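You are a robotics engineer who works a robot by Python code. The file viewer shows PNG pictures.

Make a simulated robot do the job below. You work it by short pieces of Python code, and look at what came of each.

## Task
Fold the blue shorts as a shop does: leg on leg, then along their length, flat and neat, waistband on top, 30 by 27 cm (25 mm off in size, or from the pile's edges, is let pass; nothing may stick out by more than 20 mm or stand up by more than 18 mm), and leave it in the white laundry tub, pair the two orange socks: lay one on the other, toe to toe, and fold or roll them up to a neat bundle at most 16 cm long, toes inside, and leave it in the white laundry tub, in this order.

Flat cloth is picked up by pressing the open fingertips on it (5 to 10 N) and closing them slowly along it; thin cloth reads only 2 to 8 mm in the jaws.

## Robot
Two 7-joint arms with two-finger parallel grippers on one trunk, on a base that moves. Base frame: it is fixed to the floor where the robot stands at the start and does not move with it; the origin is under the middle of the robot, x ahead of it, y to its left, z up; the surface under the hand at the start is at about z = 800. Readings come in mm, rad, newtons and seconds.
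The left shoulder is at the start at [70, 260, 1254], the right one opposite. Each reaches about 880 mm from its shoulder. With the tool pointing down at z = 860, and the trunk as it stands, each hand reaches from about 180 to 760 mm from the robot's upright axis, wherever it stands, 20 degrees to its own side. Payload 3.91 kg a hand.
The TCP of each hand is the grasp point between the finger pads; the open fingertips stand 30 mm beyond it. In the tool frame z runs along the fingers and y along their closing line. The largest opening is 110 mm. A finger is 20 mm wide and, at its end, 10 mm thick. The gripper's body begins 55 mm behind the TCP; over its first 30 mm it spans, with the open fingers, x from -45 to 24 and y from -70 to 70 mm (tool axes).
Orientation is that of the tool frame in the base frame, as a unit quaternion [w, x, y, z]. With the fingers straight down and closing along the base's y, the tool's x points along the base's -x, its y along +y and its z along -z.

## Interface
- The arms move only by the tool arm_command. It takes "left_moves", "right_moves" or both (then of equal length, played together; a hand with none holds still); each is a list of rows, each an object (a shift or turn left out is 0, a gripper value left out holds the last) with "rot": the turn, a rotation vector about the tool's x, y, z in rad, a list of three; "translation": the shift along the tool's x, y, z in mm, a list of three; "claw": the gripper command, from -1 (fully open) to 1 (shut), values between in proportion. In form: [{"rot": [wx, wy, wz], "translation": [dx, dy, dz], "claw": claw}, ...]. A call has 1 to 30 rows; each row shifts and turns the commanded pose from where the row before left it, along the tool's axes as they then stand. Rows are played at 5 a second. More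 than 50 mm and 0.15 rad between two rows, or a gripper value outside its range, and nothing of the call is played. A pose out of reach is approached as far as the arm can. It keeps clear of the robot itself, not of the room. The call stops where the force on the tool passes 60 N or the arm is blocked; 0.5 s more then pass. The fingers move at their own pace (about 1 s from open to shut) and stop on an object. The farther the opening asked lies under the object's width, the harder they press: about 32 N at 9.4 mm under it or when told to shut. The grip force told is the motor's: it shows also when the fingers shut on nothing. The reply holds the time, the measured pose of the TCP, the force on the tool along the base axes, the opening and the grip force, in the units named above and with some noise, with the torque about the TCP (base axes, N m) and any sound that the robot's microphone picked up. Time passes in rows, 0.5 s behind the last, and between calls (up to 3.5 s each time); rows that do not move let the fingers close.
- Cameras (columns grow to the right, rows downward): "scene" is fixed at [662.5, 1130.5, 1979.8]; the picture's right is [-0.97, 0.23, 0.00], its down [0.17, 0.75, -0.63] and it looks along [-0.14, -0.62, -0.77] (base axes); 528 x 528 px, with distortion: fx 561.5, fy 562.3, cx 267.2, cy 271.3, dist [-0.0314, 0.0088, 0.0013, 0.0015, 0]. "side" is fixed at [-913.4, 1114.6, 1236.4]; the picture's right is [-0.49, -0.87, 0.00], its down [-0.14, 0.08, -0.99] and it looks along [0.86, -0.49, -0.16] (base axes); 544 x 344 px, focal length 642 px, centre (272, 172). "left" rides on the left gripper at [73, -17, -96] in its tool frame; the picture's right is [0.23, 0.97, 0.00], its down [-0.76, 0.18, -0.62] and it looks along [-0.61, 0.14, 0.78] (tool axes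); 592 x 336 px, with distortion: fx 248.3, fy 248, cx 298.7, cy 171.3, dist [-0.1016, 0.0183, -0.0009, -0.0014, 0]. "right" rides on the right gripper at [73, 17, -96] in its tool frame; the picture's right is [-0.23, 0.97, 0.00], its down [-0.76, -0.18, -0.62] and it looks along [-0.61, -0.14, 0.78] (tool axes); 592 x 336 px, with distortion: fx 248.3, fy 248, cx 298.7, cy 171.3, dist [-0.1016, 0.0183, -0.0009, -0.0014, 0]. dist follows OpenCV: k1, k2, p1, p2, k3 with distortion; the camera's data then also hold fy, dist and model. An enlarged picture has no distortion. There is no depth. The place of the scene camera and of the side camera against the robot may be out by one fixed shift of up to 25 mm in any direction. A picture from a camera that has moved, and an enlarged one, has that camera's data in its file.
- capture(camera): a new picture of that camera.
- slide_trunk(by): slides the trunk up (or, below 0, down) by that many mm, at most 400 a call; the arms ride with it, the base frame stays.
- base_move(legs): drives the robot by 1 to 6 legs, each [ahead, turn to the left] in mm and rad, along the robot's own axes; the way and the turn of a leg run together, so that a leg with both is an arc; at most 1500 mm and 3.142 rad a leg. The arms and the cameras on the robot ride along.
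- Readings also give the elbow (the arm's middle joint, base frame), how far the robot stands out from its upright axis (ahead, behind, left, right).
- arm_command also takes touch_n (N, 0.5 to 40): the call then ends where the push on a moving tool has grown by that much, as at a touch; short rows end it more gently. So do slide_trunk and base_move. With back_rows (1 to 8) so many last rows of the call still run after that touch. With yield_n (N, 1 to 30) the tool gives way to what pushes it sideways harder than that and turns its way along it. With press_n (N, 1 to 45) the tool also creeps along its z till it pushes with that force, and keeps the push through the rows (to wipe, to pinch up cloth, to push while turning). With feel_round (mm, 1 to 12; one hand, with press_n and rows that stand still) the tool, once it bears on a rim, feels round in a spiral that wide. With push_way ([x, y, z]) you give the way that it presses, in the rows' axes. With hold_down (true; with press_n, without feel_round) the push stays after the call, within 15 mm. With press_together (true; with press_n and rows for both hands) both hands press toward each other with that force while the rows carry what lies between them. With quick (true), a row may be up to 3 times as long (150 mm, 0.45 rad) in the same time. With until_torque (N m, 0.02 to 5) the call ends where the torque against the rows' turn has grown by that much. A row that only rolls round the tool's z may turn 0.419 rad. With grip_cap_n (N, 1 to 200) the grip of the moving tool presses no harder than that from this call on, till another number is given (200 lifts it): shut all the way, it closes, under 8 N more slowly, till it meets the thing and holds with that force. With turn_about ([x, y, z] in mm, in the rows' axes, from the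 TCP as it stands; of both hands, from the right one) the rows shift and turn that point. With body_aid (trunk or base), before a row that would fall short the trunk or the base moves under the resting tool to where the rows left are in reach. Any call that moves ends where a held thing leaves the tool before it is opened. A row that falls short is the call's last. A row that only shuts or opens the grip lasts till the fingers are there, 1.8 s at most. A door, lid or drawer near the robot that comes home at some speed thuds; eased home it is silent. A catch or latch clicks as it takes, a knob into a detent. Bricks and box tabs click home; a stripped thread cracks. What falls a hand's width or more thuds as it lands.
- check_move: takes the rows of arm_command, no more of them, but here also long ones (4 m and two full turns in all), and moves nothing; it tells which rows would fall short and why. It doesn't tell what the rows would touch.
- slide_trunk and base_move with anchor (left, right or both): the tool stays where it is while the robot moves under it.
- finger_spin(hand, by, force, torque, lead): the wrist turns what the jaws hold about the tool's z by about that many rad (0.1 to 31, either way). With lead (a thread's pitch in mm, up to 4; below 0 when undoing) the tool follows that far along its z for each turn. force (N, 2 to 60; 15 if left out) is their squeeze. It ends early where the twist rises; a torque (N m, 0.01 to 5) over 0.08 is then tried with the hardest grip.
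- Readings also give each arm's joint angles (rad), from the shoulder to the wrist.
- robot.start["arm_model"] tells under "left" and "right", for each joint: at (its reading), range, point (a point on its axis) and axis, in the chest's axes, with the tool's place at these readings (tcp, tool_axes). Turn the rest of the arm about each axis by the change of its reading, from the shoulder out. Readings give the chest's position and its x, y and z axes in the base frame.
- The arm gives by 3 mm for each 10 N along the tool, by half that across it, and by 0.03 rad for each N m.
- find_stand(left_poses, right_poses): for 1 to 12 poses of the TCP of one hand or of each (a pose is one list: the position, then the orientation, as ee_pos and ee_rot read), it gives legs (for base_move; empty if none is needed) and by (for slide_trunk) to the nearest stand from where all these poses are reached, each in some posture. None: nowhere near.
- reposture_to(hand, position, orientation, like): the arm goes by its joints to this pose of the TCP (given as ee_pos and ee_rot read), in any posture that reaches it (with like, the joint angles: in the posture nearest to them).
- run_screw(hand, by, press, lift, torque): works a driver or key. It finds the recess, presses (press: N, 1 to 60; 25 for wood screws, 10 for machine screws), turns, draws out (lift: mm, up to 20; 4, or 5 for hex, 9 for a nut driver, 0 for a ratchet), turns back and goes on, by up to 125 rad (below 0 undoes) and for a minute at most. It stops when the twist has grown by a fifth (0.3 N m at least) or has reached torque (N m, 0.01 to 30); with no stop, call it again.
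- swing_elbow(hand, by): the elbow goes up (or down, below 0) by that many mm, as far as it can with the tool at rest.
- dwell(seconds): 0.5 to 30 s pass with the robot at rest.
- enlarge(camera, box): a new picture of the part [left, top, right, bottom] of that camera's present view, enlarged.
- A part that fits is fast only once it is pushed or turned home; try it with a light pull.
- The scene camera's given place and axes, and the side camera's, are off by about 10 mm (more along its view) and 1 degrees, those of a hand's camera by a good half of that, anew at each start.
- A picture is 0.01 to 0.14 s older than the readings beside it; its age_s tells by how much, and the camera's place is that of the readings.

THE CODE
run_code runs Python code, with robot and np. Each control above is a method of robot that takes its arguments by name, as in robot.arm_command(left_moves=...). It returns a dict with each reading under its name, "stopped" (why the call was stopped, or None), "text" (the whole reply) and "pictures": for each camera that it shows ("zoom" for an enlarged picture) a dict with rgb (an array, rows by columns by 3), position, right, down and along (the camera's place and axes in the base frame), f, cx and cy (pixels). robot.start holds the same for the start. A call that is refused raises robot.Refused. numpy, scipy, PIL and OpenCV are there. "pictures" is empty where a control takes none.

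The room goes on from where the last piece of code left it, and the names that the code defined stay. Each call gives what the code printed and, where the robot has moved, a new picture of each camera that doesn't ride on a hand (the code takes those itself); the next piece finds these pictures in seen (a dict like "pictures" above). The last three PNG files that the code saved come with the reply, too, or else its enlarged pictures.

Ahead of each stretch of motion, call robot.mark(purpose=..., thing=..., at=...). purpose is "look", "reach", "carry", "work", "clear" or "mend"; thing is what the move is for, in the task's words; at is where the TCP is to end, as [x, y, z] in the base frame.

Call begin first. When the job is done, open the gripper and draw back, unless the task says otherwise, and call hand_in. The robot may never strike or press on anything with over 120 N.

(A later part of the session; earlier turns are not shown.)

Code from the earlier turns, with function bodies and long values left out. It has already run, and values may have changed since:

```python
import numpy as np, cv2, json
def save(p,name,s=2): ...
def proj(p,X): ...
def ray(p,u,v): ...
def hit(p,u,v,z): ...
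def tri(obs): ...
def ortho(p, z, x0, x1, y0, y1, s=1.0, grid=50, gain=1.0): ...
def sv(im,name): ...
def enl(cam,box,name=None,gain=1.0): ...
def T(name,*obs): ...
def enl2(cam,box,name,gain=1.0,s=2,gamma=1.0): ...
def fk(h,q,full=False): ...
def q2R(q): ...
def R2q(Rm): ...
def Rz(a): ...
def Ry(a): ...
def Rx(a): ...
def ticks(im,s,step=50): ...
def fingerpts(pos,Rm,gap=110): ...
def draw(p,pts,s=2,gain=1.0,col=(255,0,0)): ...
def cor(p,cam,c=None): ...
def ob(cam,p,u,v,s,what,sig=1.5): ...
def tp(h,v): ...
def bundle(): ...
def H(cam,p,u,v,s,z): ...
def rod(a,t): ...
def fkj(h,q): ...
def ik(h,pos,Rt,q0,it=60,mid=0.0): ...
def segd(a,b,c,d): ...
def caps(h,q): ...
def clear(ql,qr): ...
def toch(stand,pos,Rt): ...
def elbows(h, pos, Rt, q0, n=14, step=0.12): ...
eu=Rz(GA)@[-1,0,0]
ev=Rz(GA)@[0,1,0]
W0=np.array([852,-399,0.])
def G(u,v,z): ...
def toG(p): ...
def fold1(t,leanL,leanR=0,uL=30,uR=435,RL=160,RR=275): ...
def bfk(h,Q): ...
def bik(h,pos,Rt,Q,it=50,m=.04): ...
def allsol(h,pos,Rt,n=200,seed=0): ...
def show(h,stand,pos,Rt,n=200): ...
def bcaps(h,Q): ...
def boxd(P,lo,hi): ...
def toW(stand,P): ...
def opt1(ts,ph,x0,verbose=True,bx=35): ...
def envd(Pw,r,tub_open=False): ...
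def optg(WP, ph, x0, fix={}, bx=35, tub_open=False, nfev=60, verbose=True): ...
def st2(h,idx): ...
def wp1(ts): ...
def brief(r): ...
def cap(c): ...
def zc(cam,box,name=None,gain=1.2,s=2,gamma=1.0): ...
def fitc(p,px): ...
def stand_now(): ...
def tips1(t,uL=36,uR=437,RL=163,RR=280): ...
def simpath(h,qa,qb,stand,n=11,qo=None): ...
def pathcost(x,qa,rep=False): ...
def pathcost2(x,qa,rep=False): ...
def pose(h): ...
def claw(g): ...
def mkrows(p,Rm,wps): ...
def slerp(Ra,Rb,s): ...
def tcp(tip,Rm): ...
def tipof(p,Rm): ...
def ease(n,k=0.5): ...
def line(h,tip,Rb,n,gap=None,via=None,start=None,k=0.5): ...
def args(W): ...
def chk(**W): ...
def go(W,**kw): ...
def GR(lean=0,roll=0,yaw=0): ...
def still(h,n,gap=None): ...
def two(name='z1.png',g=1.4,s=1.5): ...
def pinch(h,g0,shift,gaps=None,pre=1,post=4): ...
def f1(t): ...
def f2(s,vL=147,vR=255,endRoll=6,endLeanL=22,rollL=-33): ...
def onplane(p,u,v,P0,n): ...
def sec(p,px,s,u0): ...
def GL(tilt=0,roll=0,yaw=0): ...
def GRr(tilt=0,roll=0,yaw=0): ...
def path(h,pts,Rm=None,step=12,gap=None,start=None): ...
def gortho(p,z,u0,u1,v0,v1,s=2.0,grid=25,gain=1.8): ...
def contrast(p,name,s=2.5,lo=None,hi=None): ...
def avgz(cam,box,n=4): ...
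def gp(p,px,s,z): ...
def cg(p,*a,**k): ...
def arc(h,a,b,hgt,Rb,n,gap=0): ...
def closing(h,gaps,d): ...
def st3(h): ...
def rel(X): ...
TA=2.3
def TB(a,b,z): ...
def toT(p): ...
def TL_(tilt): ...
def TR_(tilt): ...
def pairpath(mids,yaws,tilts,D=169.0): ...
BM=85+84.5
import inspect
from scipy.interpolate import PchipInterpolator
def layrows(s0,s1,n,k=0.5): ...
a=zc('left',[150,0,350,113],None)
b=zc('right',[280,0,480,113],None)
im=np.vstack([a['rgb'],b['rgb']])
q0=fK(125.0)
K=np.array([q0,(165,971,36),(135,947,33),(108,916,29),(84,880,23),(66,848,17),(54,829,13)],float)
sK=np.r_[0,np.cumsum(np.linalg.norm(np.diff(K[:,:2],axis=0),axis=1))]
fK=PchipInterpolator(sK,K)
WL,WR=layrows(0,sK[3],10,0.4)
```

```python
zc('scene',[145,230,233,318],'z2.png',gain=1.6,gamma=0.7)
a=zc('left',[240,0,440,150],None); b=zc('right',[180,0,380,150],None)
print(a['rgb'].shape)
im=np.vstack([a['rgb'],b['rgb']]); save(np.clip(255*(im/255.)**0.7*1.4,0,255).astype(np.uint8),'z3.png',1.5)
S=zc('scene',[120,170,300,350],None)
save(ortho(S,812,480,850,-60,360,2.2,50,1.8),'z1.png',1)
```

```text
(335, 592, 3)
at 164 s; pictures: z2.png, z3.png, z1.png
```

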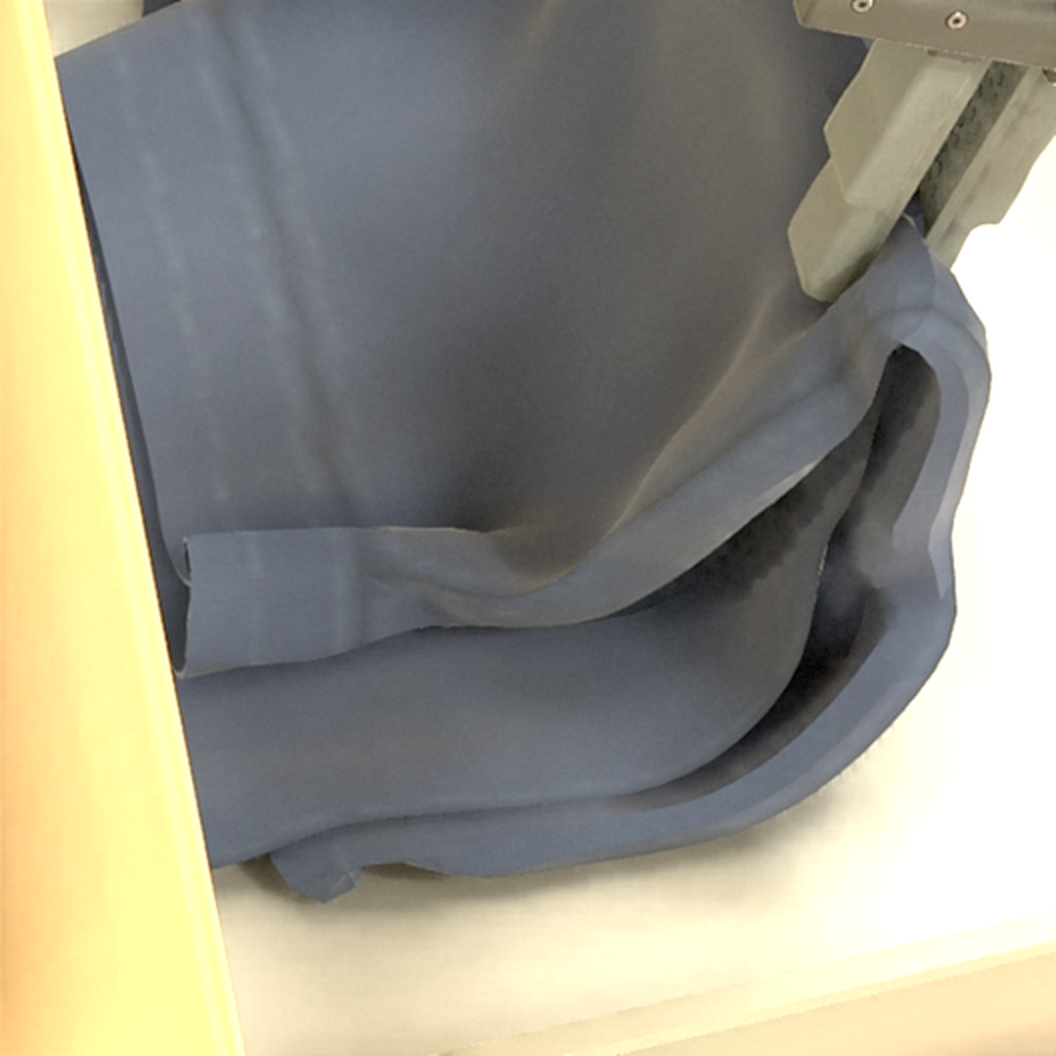

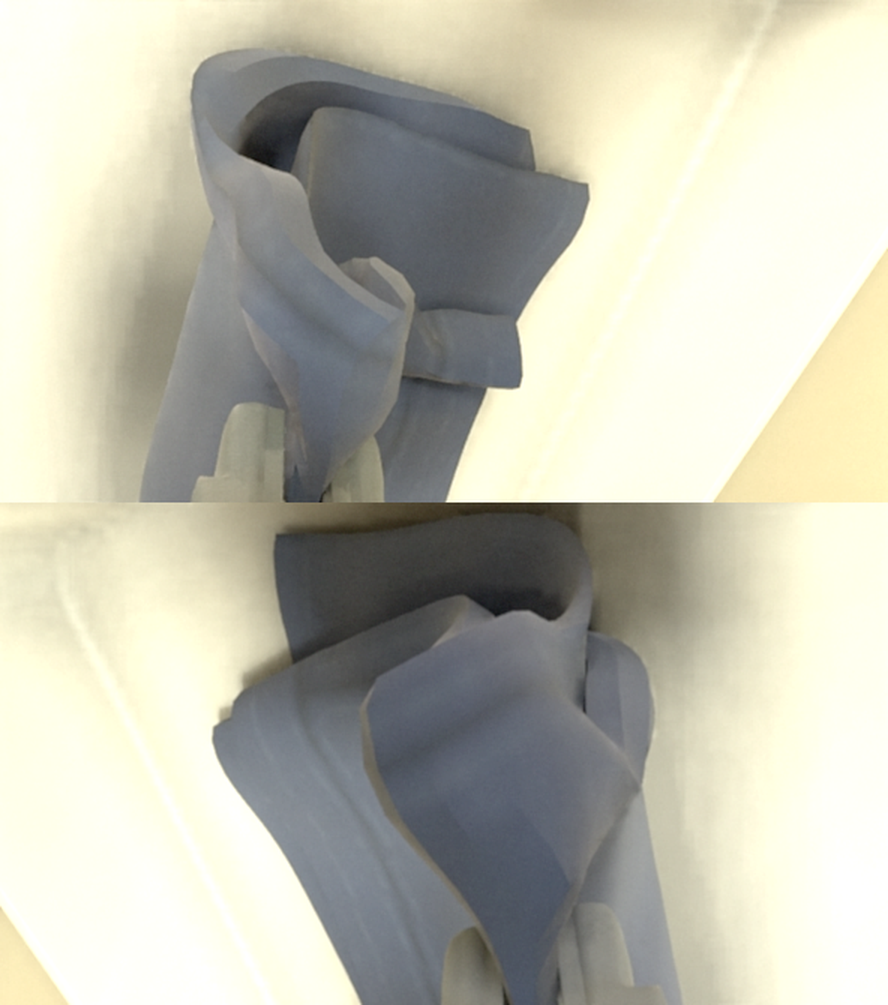

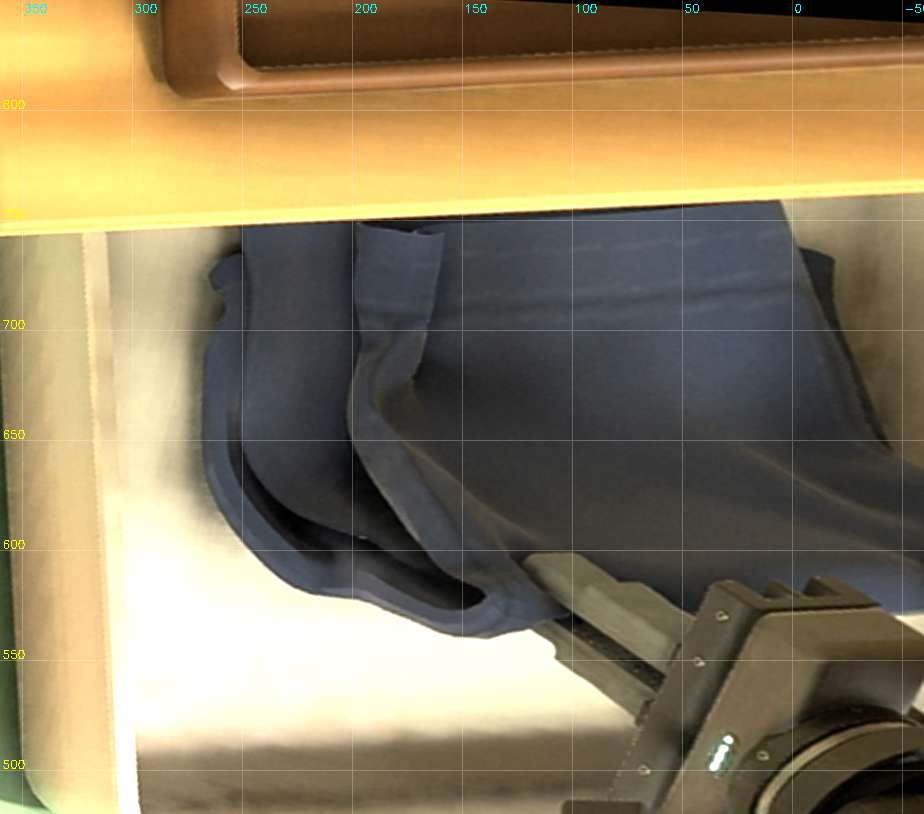

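```python
K=np.array([(108,916,29),(80,884,23),(58,850,16),(46,826,11)],float)
sK=np.r_[0,np.cumsum(np.linalg.norm(np.diff(K[:,:2],axis=0),axis=1))]
fK=PchipInterpolator(sK,K)
WL,WR=layrows(0,sK[-1],11,0.5)
chk(left=WL,right=WR)
robot.mark(purpose="carry",thing="blue shorts",at=[float(v) for v in WL[-1][0]])
r=go({'left':WL,'right':WR})
S=zc('scene',[120,170,300,350],'z3.png',gain=1.4,gamma=0.8)
La,Ra=two()
save(ortho(S,812,480,850,-60,360,2.2,50,1.8),'z2.png',1)
```

```text
left_moves 11 max step 11.6 0.038
right_moves 11 max step 11.6 0.038
every row is in reach
t 166.5 stopped: None
left tip [530.9 206.5 826.2] z [ 0.19  0.01 -0.98] y [0.98 0.04 0.19] F [0.6, 0.1, 0.7] gap 6.6 21.4 q [ 1.66  0.06 -2.13  1.62 -1.01 -0.13  1.56] elb [435.0, 399.0, 1241.0]
right tip [538.3  38.5 827.2] z [ 0.19  0.01 -0.98] y [-0.98 -0.04 -0.19] F [0.4, 0.0, 1.6] gap 7.0 26.3 q [ 1.67  0.17 -2.15  1.7  -0.99 -0.16  1.51] elb [455.0, -158.0, 1246.0]
base [-5.1, 123.8, 0.041] chest [-3.5, 123.2, 1223.8]
["left joints allow a turn about the tool's z of: [4.712, -1.571]", "right joints allow a turn about the tool's z of: [1.571, -4.712]", 'stops so far: 3']
at 167 s; pictures: scene, side, z3.png, z1.png, z2.png
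```

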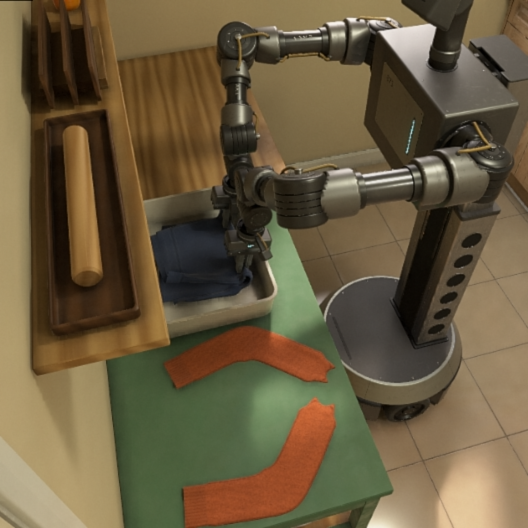

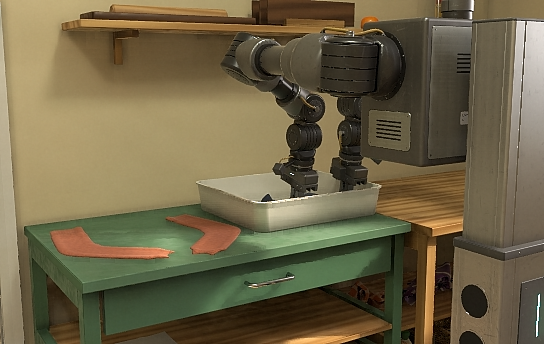

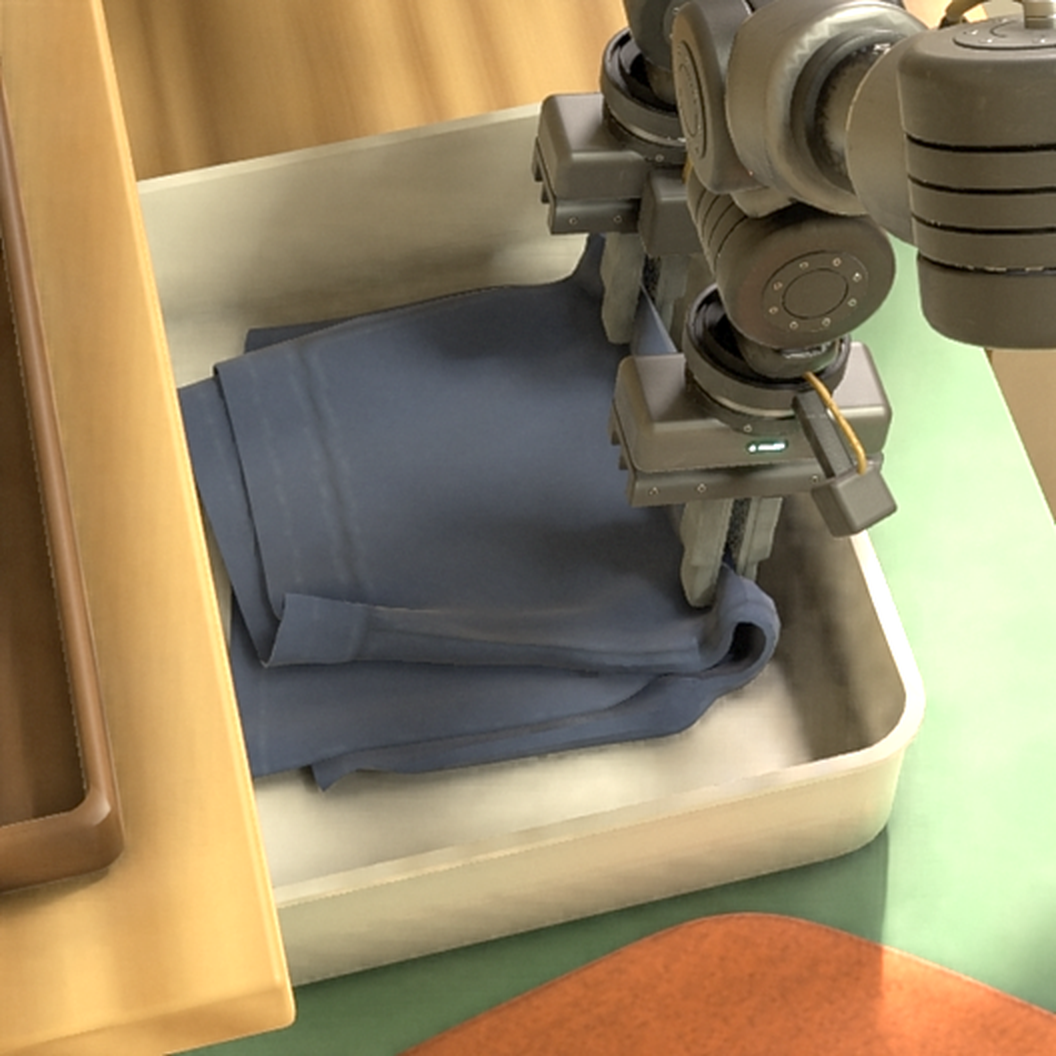

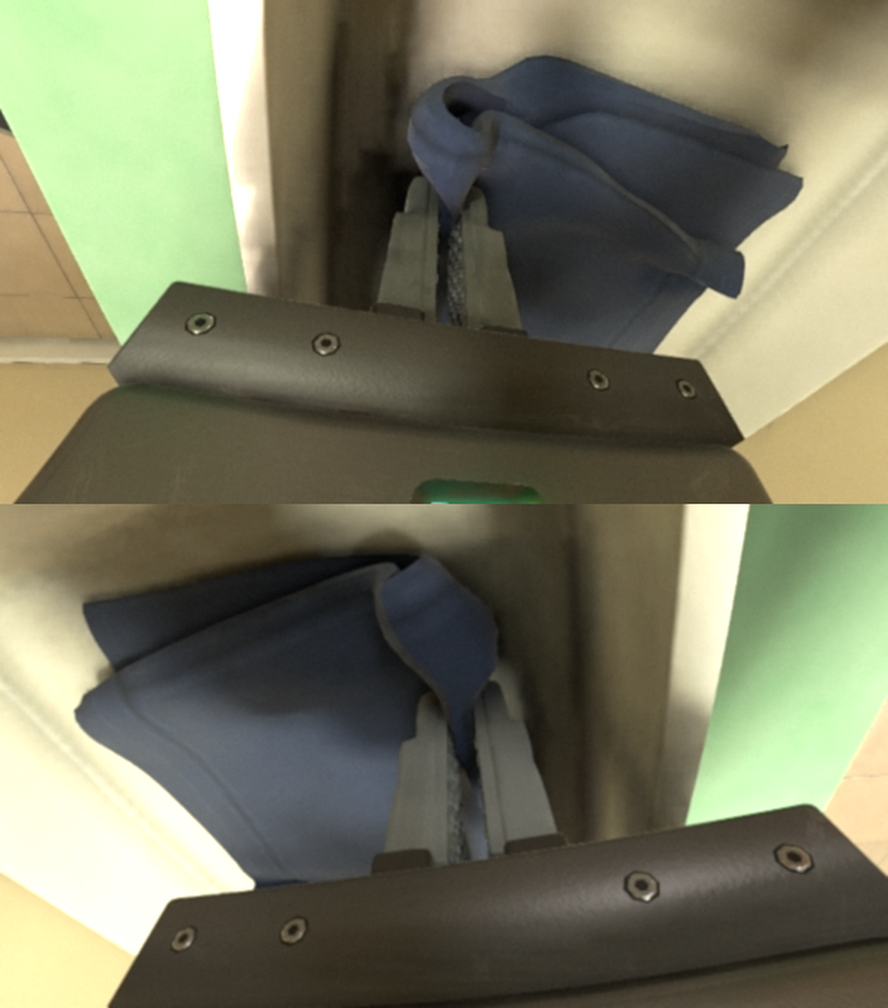

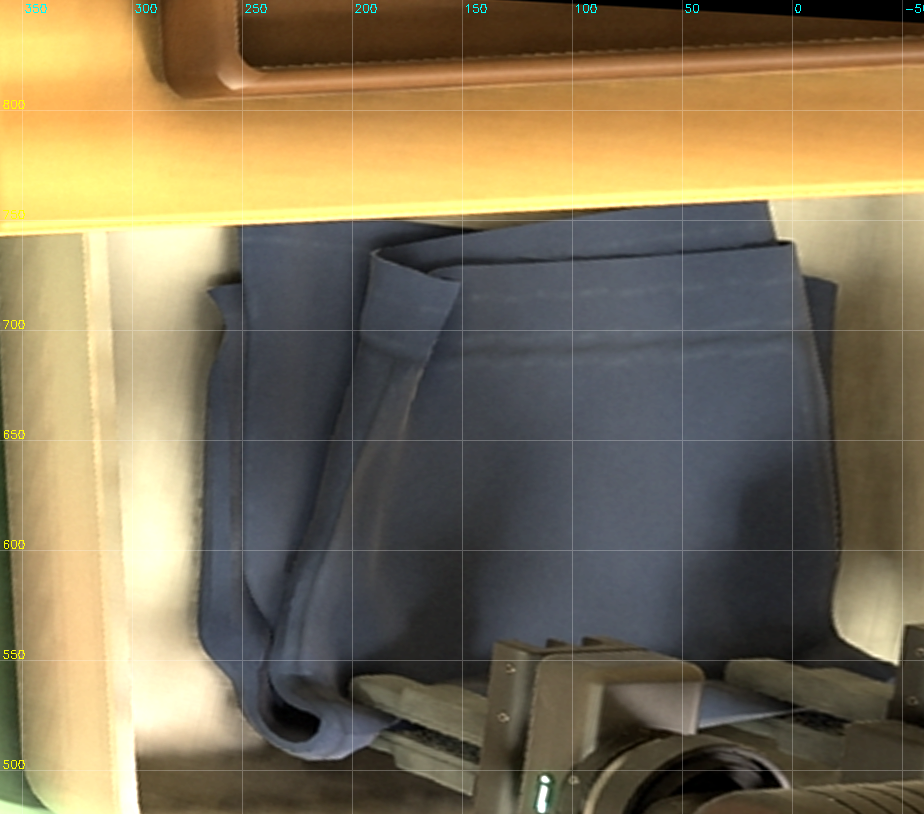

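```python
Lz=zc('left',[260,10,560,250],'z1.png',gain=1.6,gamma=0.7,s=2)
Rz_=zc('right',[30,10,360,270],'z2.png',gain=1.6,gamma=0.7,s=2)
Sz=zc('scene',[145,215,260,315],'z3.png',gain=1.6,gamma=0.7,s=2)
print(Lz['rgb'].shape,Rz_['rgb'].shape,Sz['rgb'].shape)
```

```text
(335, 592, 3) (335, 592, 3) (528, 528, 3)
at 167 s; pictures: z1.png, z2.png, z3.png
```

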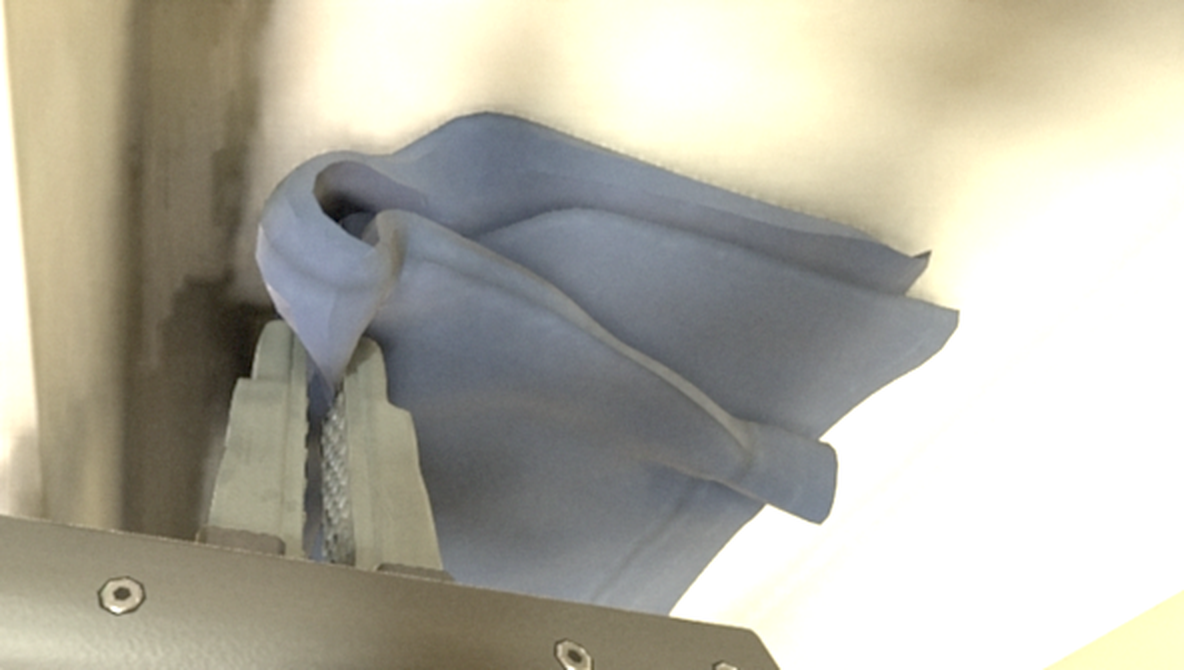

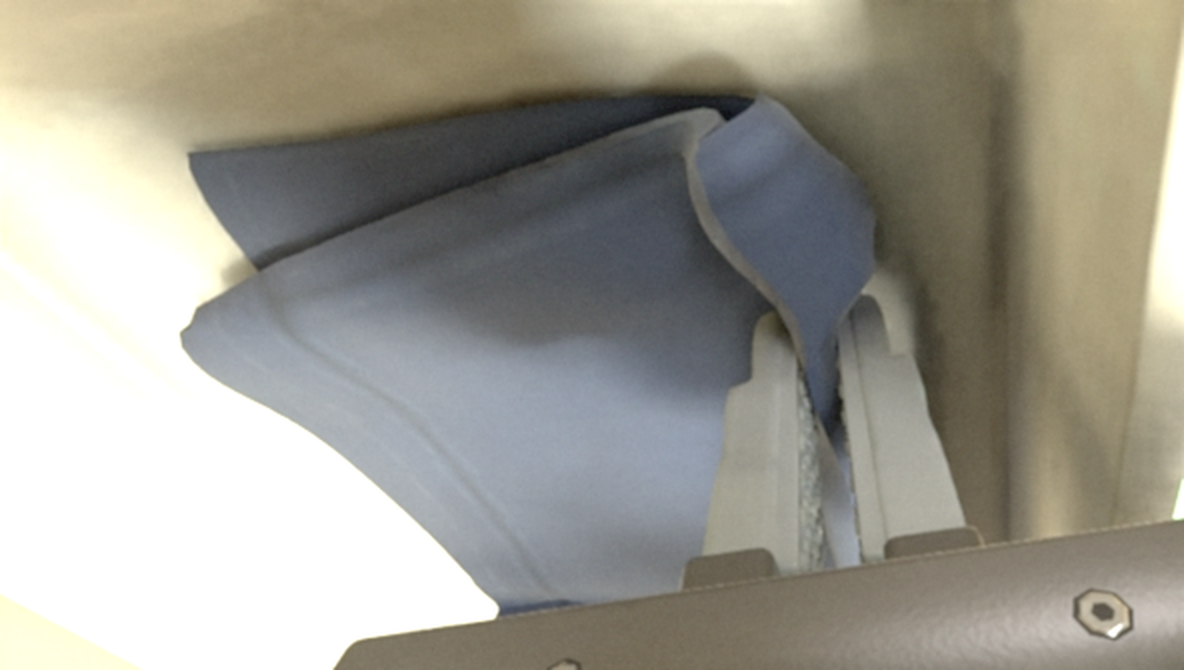

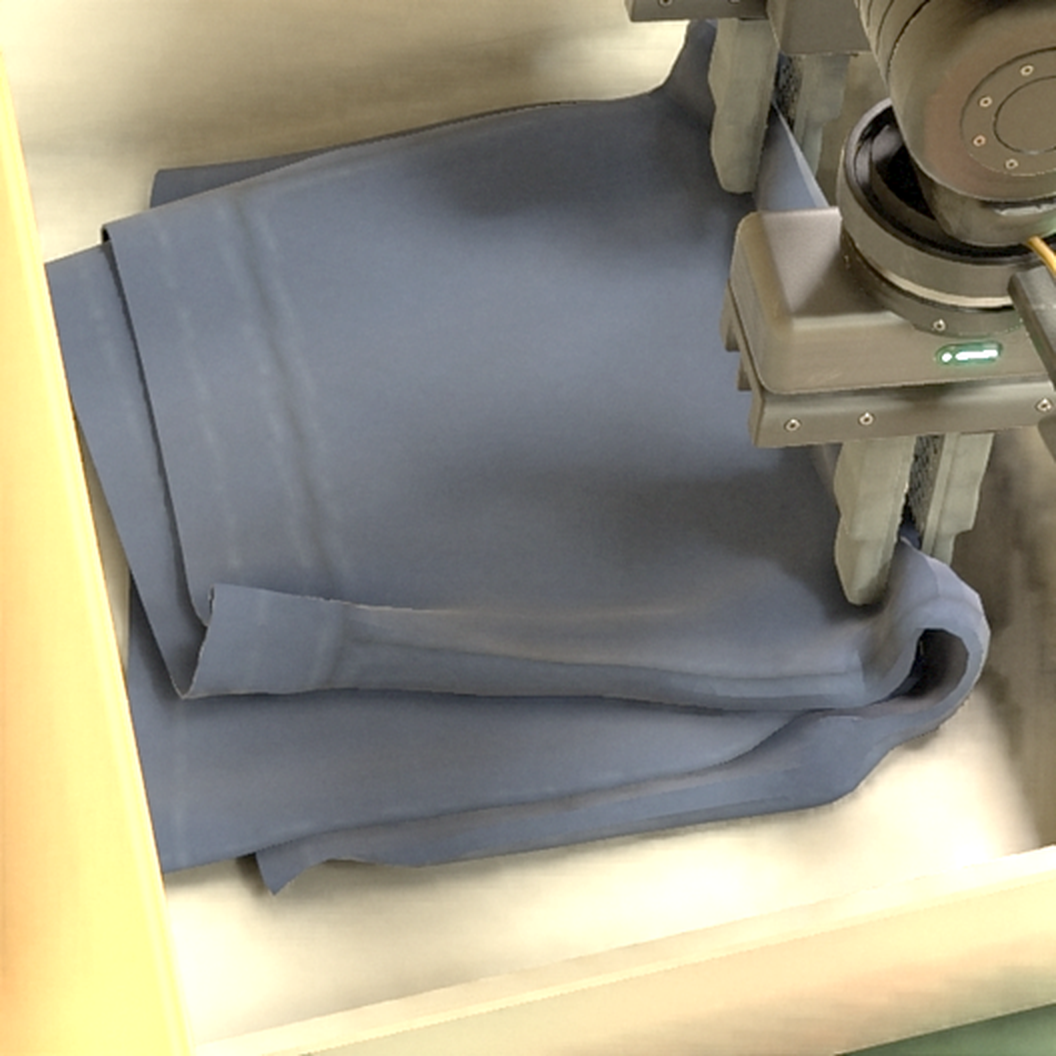

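```python
def T(X): return np.round(toT(X),0)
print('upper leg hem outer',T(hit(Lz,958/2,312/2,812)))
X,e=tri([(Lz,931/2,251/2),(Sz,275/2,893/2)]); print('lower leg hem outer',T(X),e, T(hit(Lz,931/2,251/2,806)),T(hit(Sz,275/2,893/2,806)))
X,e=tri([(Lz,822/2,523/2),(Sz,214/2,586/2)]); print('curl top',T(X),e)
X,e=tri([(Lz,833/2,447/2),(Sz,186/2,697/2)]); print('curl base',T(X),e)
X,e=tri([(Rz_,190/2,153/2),(Sz,157/2,170/2)]); print('hem inner',T(X),e,T(hit(Rz_,190/2,153/2,808)))
X,e=tri([(Rz_,198/2,307/2),(Sz,104/2,229/2)]); print('waist centre top',T(X),e)
print('waist centre 2',T(hit(Rz_,182/2,335/2,815)),T(hit(Rz_,182/2,335/2,825)))
for u,v in[(45,265),(90,470),(130,570),(186,697)]: print('l2 edge',T(hit(Sz,u/2,v/2,820)))
for u,v in[(104,229),(150,400),(190,590)]: print('l1 edge',T(hit(Sz,u/2,v/2,823)))
for u,v in[(165,872),(420,867),(830,800),(350,688),(600,695),(860,708)]: print('left edges',T(hit(Sz,u/2,v/2,808)),T(hit(Sz,u/2,v/2,820)))
for u,v in[(330,140),(600,98),(750,96)]: print('right edge leg',T(hit(Rz_,u/2,v/2,808)))
for u,v in[(260,268),(480,182),(700,108)]: print('right edge waist',T(hit(Rz_,u/2,v/2,820)))
```

```text
upper leg hem outer [265. 290.]
lower leg hem outer [235. 305.] [np.float64(0.6), np.float64(0.6)] [240. 305.] [235. 302.]
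curl top [234. 221.] [np.float64(0.6), np.float64(0.6)]
curl base [248. 238.] [np.float64(0.3), np.float64(0.3)]
hem inner [226.  14.] [np.float64(0.9), np.float64(0.9)] [220.  15.]
waist centre top [246.  52.] [np.float64(0.5), np.float64(0.5)]
waist centre 2 [281.  64.] [260.  60.]
l2 edge [266.  59.]
l2 edge [263. 145.]
l2 edge [257. 186.]
l2 edge [248. 237.]
l1 edge [246.  52.]
l1 edge [242. 125.]
l1 edge [241. 201.]
left edges [264. 288.] [263. 297.]
left edges [194. 305.] [194. 314.]
left edges [ 78. 313.] [ 79. 322.]
left edges [202. 237.] [203. 246.]
left edges [133. 258.] [134. 268.]
left edges [ 62. 283.] [ 64. 292.]
right edge leg [171.  21.]
right edge leg [90. 27.]
right edge leg [55. 33.]
right edge waist [212.  46.]
right edge waist [122.  36.]
right edge waist [62. 32.]
at 167 s; pictures: none, as the robot has not moved
```

```python
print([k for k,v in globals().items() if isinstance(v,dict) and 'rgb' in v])
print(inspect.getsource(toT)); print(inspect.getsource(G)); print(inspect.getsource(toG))
S0=cor(robot.start['pictures']['scene'],'scene')
save(ortho(S0,803,250,950,-900,-50,1.3,50,1.8),'z1.png',1)
```

```text
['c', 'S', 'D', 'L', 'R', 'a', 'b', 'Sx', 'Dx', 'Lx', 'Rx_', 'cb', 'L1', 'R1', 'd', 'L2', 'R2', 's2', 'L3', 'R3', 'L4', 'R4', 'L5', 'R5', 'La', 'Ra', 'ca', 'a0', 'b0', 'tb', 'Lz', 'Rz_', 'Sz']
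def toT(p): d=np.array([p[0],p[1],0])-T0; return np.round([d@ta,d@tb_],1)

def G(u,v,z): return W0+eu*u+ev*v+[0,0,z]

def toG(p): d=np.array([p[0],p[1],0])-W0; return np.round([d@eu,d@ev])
at 167 s; pictures: z1.png
```

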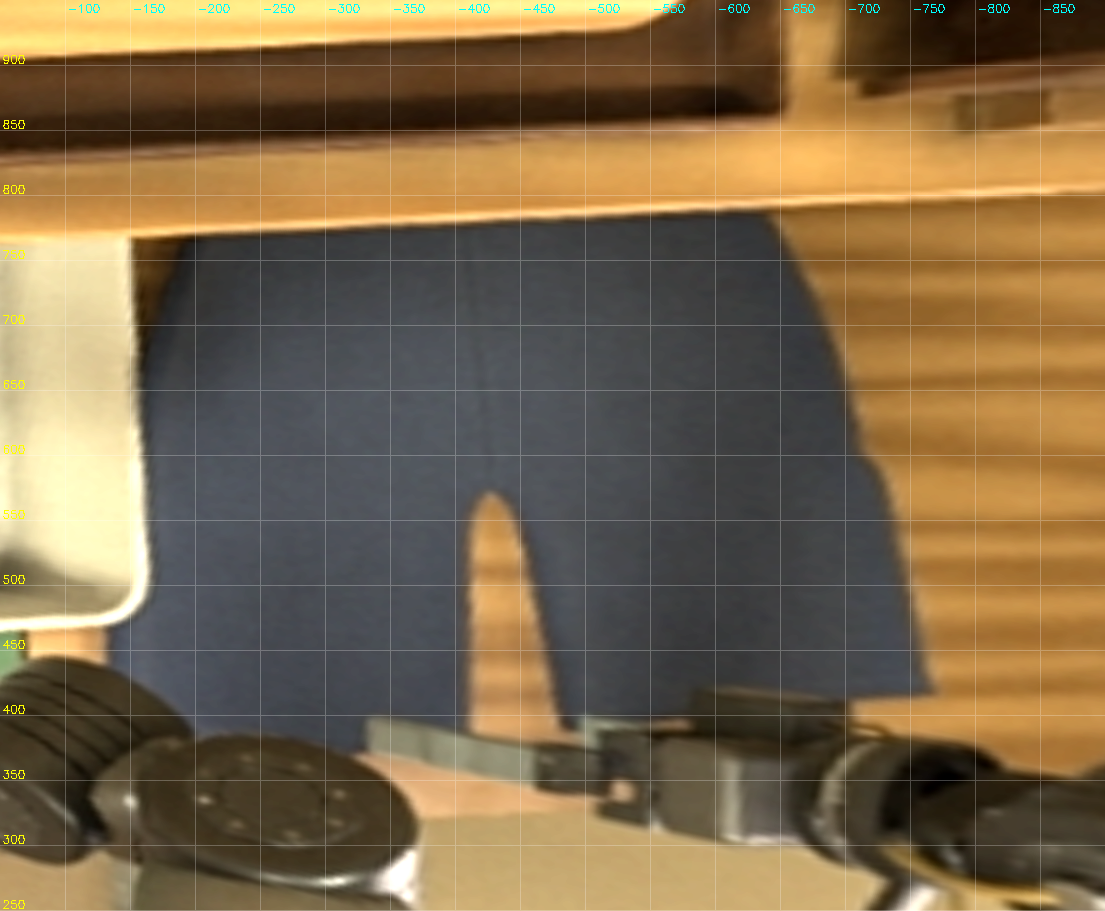

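```python
print(W0,eu,ev)
for p in[(415,-770),(385,-475),(570,-428)]: print(toG(p))
for n in ('L','R','L1','R1','L2','R2','L3','R3','L4','R4','L5','R5'):
    p=globals()[n]; print(n,np.round(p['position']),np.round(p['along'],2),p['rgb'].shape)
```

```text
[ 852. -399.    0.] [-0.99556196 -0.09410831  0.        ] [-0.09410831  0.99556196  0.        ]
[ 470. -328.]
[472. -32.]
[283.  -2.]
L [ 410.  392. 1182.] [ 0.61  0.14 -0.78] (336, 592, 3)
R [ 384.   13. 1241.] [ 0.61 -0.14 -0.78] (336, 592, 3)
L1 [ 478. -406. 1187.] [ 0.26 -0.57 -0.78] (336, 592, 3)
R1 [  98. -460. 1234.] [-0.02 -0.62 -0.78] (336, 592, 3)
L2 [ 379. -463. 1187.] [ 0.12 -0.61 -0.78] (336, 592, 3)
R2 [  -2. -425. 1234.] [-0.17 -0.6  -0.78] (336, 592, 3)
L3 [ 573. -323. 1187.] [ 0.51 -0.36 -0.78] (336, 592, 3)
R3 [ 268. -558. 1234.] [ 0.29 -0.55 -0.78] (336, 592, 3)
L4 [ 846. -545.  991.] [-0.16 -0.2  -0.97] (336, 592, 3)
R4 [ 495. -740.  970.] [-0.5   0.08 -0.86] (336, 592, 3)
L5 [ 840. -557.  958.] [-0.07 -0.13 -0.99] (336, 592, 3)
R5 [ 496. -748.  929.] [-0.5   0.12 -0.86] (336, 592, 3)
at 167 s; pictures: none, as the robot has not moved
```

```python
ims=[ortho(globals()[n],803,300,950,-850,-50,0.8,50,2.2) for n in ('L1','L3','R3','L4')]
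save(np.vstack([np.hstack(ims[:2]),np.hstack(ims[2:])]),'z1.png',1)
```

```text
at 167 s; pictures: z1.png
```

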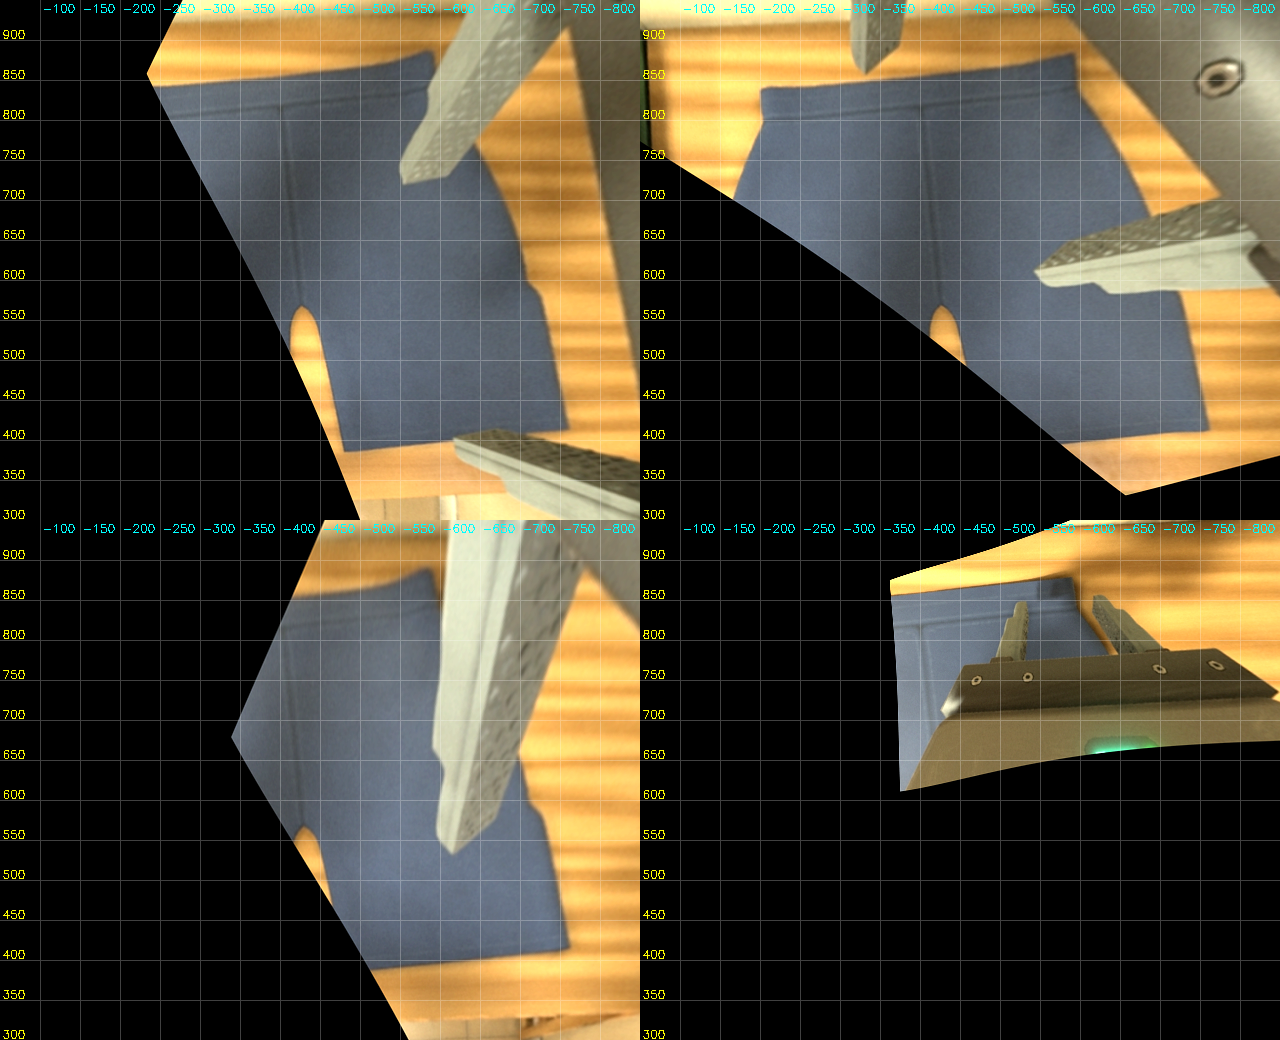

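```python
pts=[(46,828,11,14),(45,832,11,24),(43,838,11,30),(40,847,10,32),(38,860,9,34),(40,878,8,36),(48,900,6,40),(62,922,4,44),(78,938,2,48),(90,946,0,50)]
WL,WR=pairpath([TB(p[0],BM,p[1]) for p in pts],[TA]*len(pts),[p[2] for p in pts])
WL=[(w[0],w[1],p[3]) for w,p in zip(WL,pts)]; WR=[(w[0],w[1],p[3]) for w,p in zip(WR,pts)]
# a short settle while the fingers begin to open
WL=[(WL[0][0]-[0,0,1],WL[0][1],12)]+WL; WR=[(WR[0][0]-[0,0,1],WR[0][1],12)]+WR
chk(left=WL,right=WR)
robot.mark(purpose="clear",thing="blue shorts",at=[float(v) for v in WL[-1][0]])
r=go({'left':WL,'right':WR})
S=zc('scene',[120,170,300,350],'z3.png',gain=1.4,gamma=0.8)
La,Ra=two()
save(ortho(S,815,480,850,-60,360,2.2,50,1.8),'z2.png',1)
```

```text
left_moves 11 max step 26.7 0.035
right_moves 11 max step 26.7 0.035
every row is in reach
t 169.6 stopped: None
left tip [574.9 208.4 946.6] z [ 0. -0. -1.] y [1.   0.04 0.  ] F [-0.2, 0.1, 0.1] gap 51.1 0.2 q [ 1.85  0.04 -2.07  1.34 -1.15  0.38  1.32] elb [425.0, 386.0, 1314.0]
right tip [581.6  40.4 946.4] z [-0.  0. -1.] y [-1.   -0.04 -0.  ] F [0.2, -0.1, 0.1] gap 48.4 0.1 q [ 1.86  0.14 -2.07  1.42 -1.15  0.35  1.28] elb [444.0, -145.0, 1317.0]
base [-5.1, 123.8, 0.041] chest [-3.2, 123.4, 1223.6]
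["left joints allow a turn about the tool's z of: [4.538, -1.745]", "right joints allow a turn about the tool's z of: [1.745, -4.538]", 'stops so far: 3']
at 170 s; pictures: scene, side, z3.png, z1.png, z2.png
```

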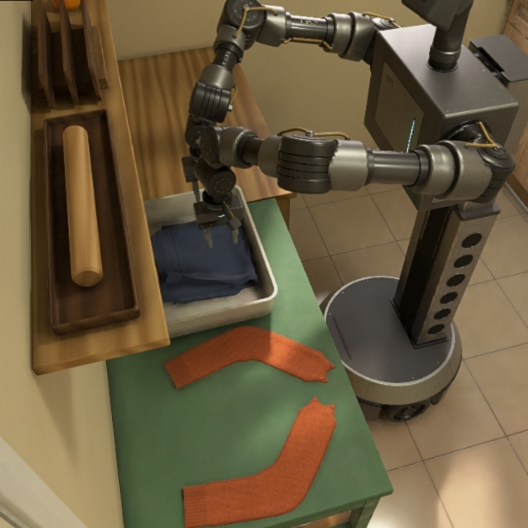

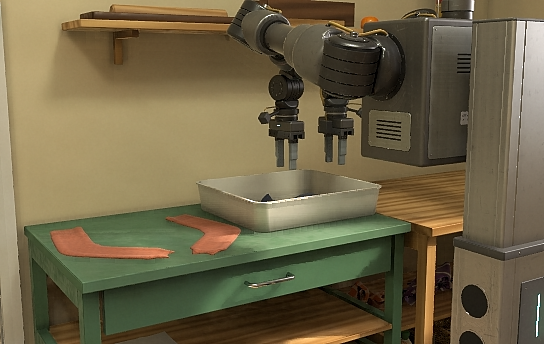

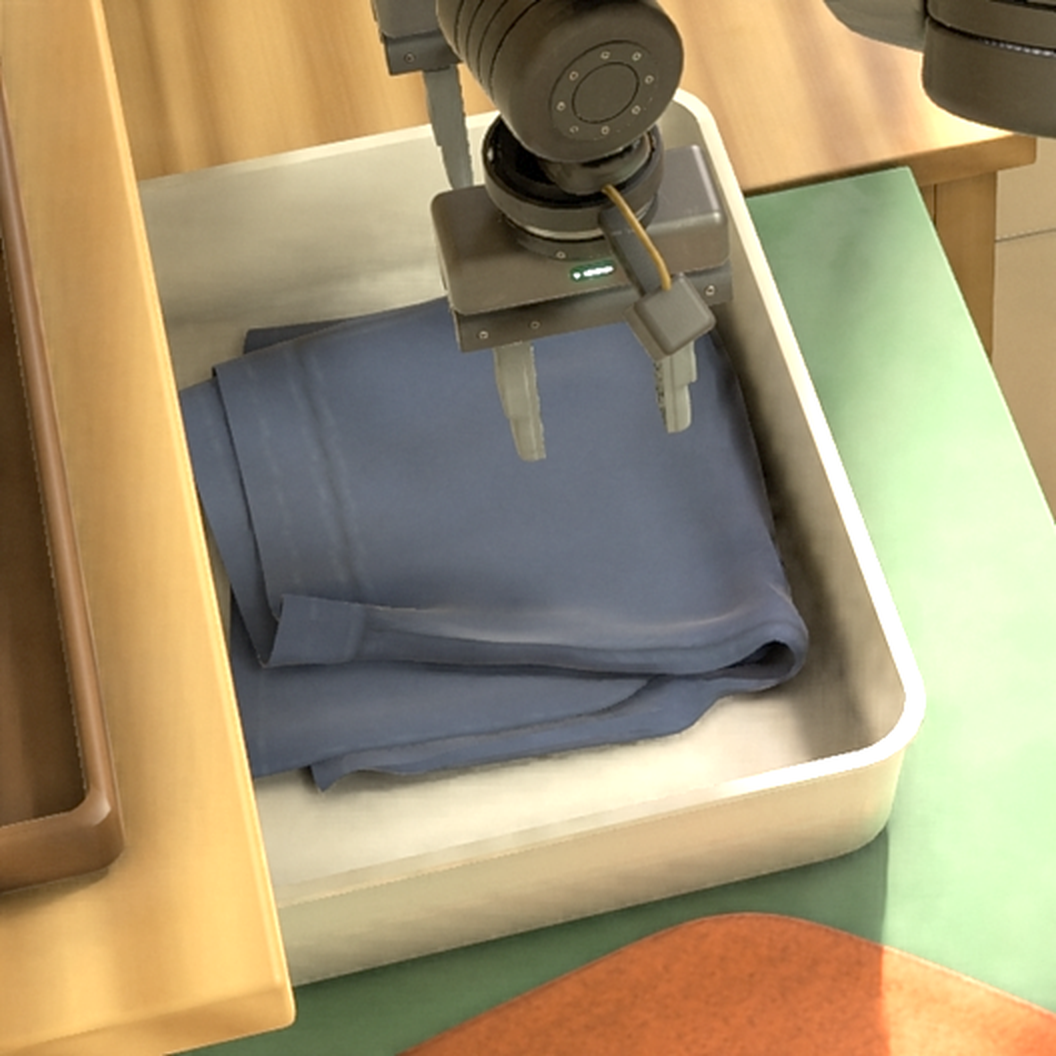

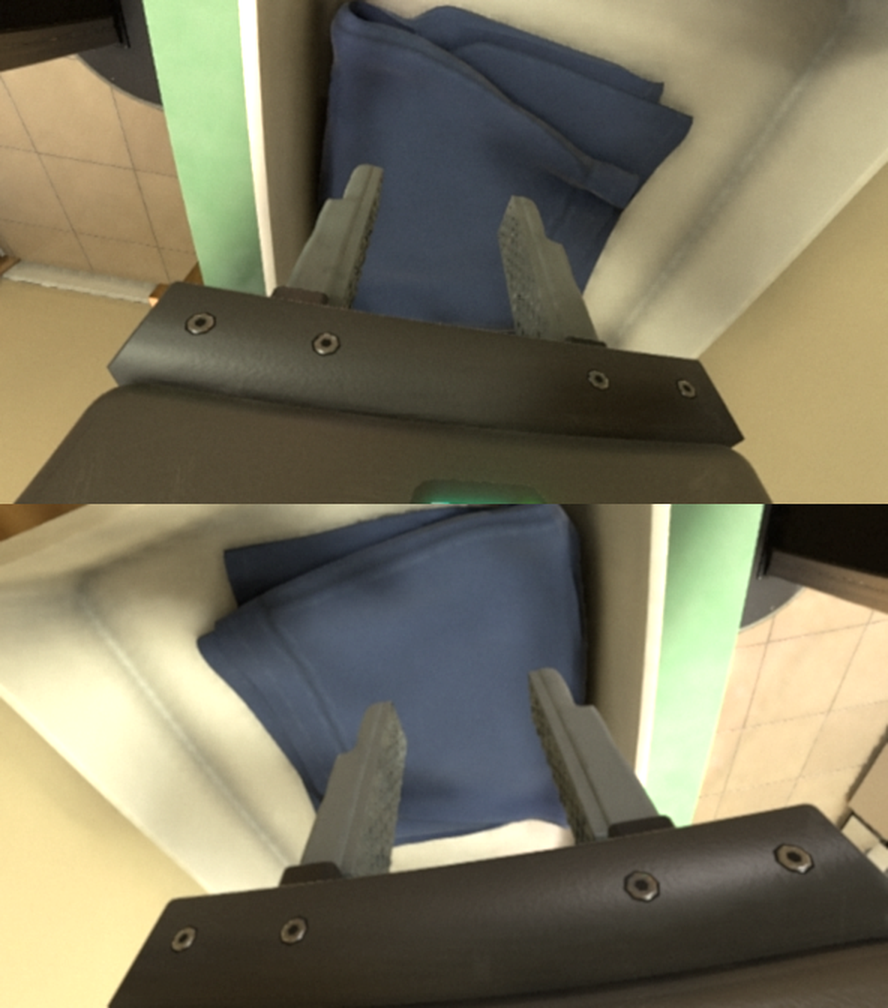

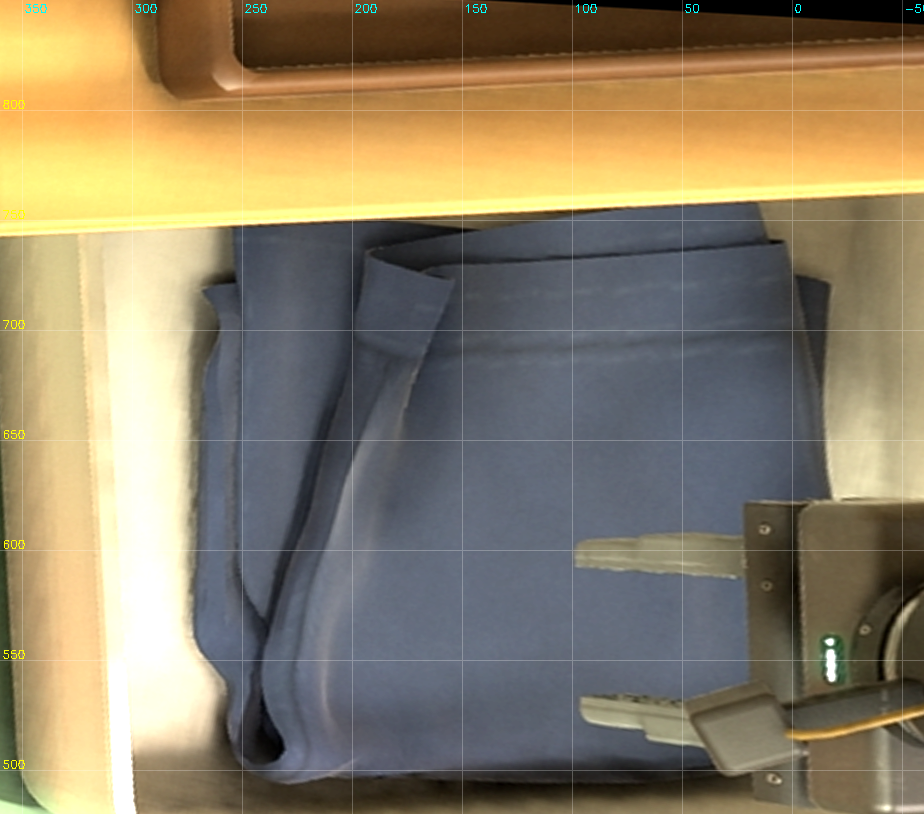

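```python
Lz2=zc('left',[200,0,480,200],'z1.png',gain=1.6,gamma=0.7,s=2)
Dz=zc('side',[235,175,325,215],'z2.png',gain=1.6,gamma=0.7,s=2)
Sz2=zc('scene',[150,250,215,315],'z3.png',gain=1.6,gamma=0.7,s=2)
def T3(X): return np.round(np.r_[toT(X),X[2]],0)
for a_,b_ in[((822,523),(214,586)),((833,447),(186,697)),((931,251),(275,893))]:
    X,e=tri([(Lz,a_[0]/2,a_[1]/2),(Sz,b_[0]/2,b_[1]/2)]); print(T3(X),e)
for a_,b_ in[((190,153),(157,170)),((198,307),(104,229))]:
    X,e=tri([(Rz_,a_[0]/2,a_[1]/2),(Sz,b_[0]/2,b_[1]/2)]); print(T3(X),e)
```

```text
[234. 221. 846.] [np.float64(0.6), np.float64(0.6)]
[248. 238. 822.] [np.float64(0.3), np.float64(0.3)]
[235. 305. 810.] [np.float64(0.6), np.float64(0.6)]
[226.  14. 805.] [np.float64(0.9), np.float64(0.9)]
[246.  52. 823.] [np.float64(0.5), np.float64(0.5)]
at 170 s; pictures: z1.png, z2.png, z3.png
```

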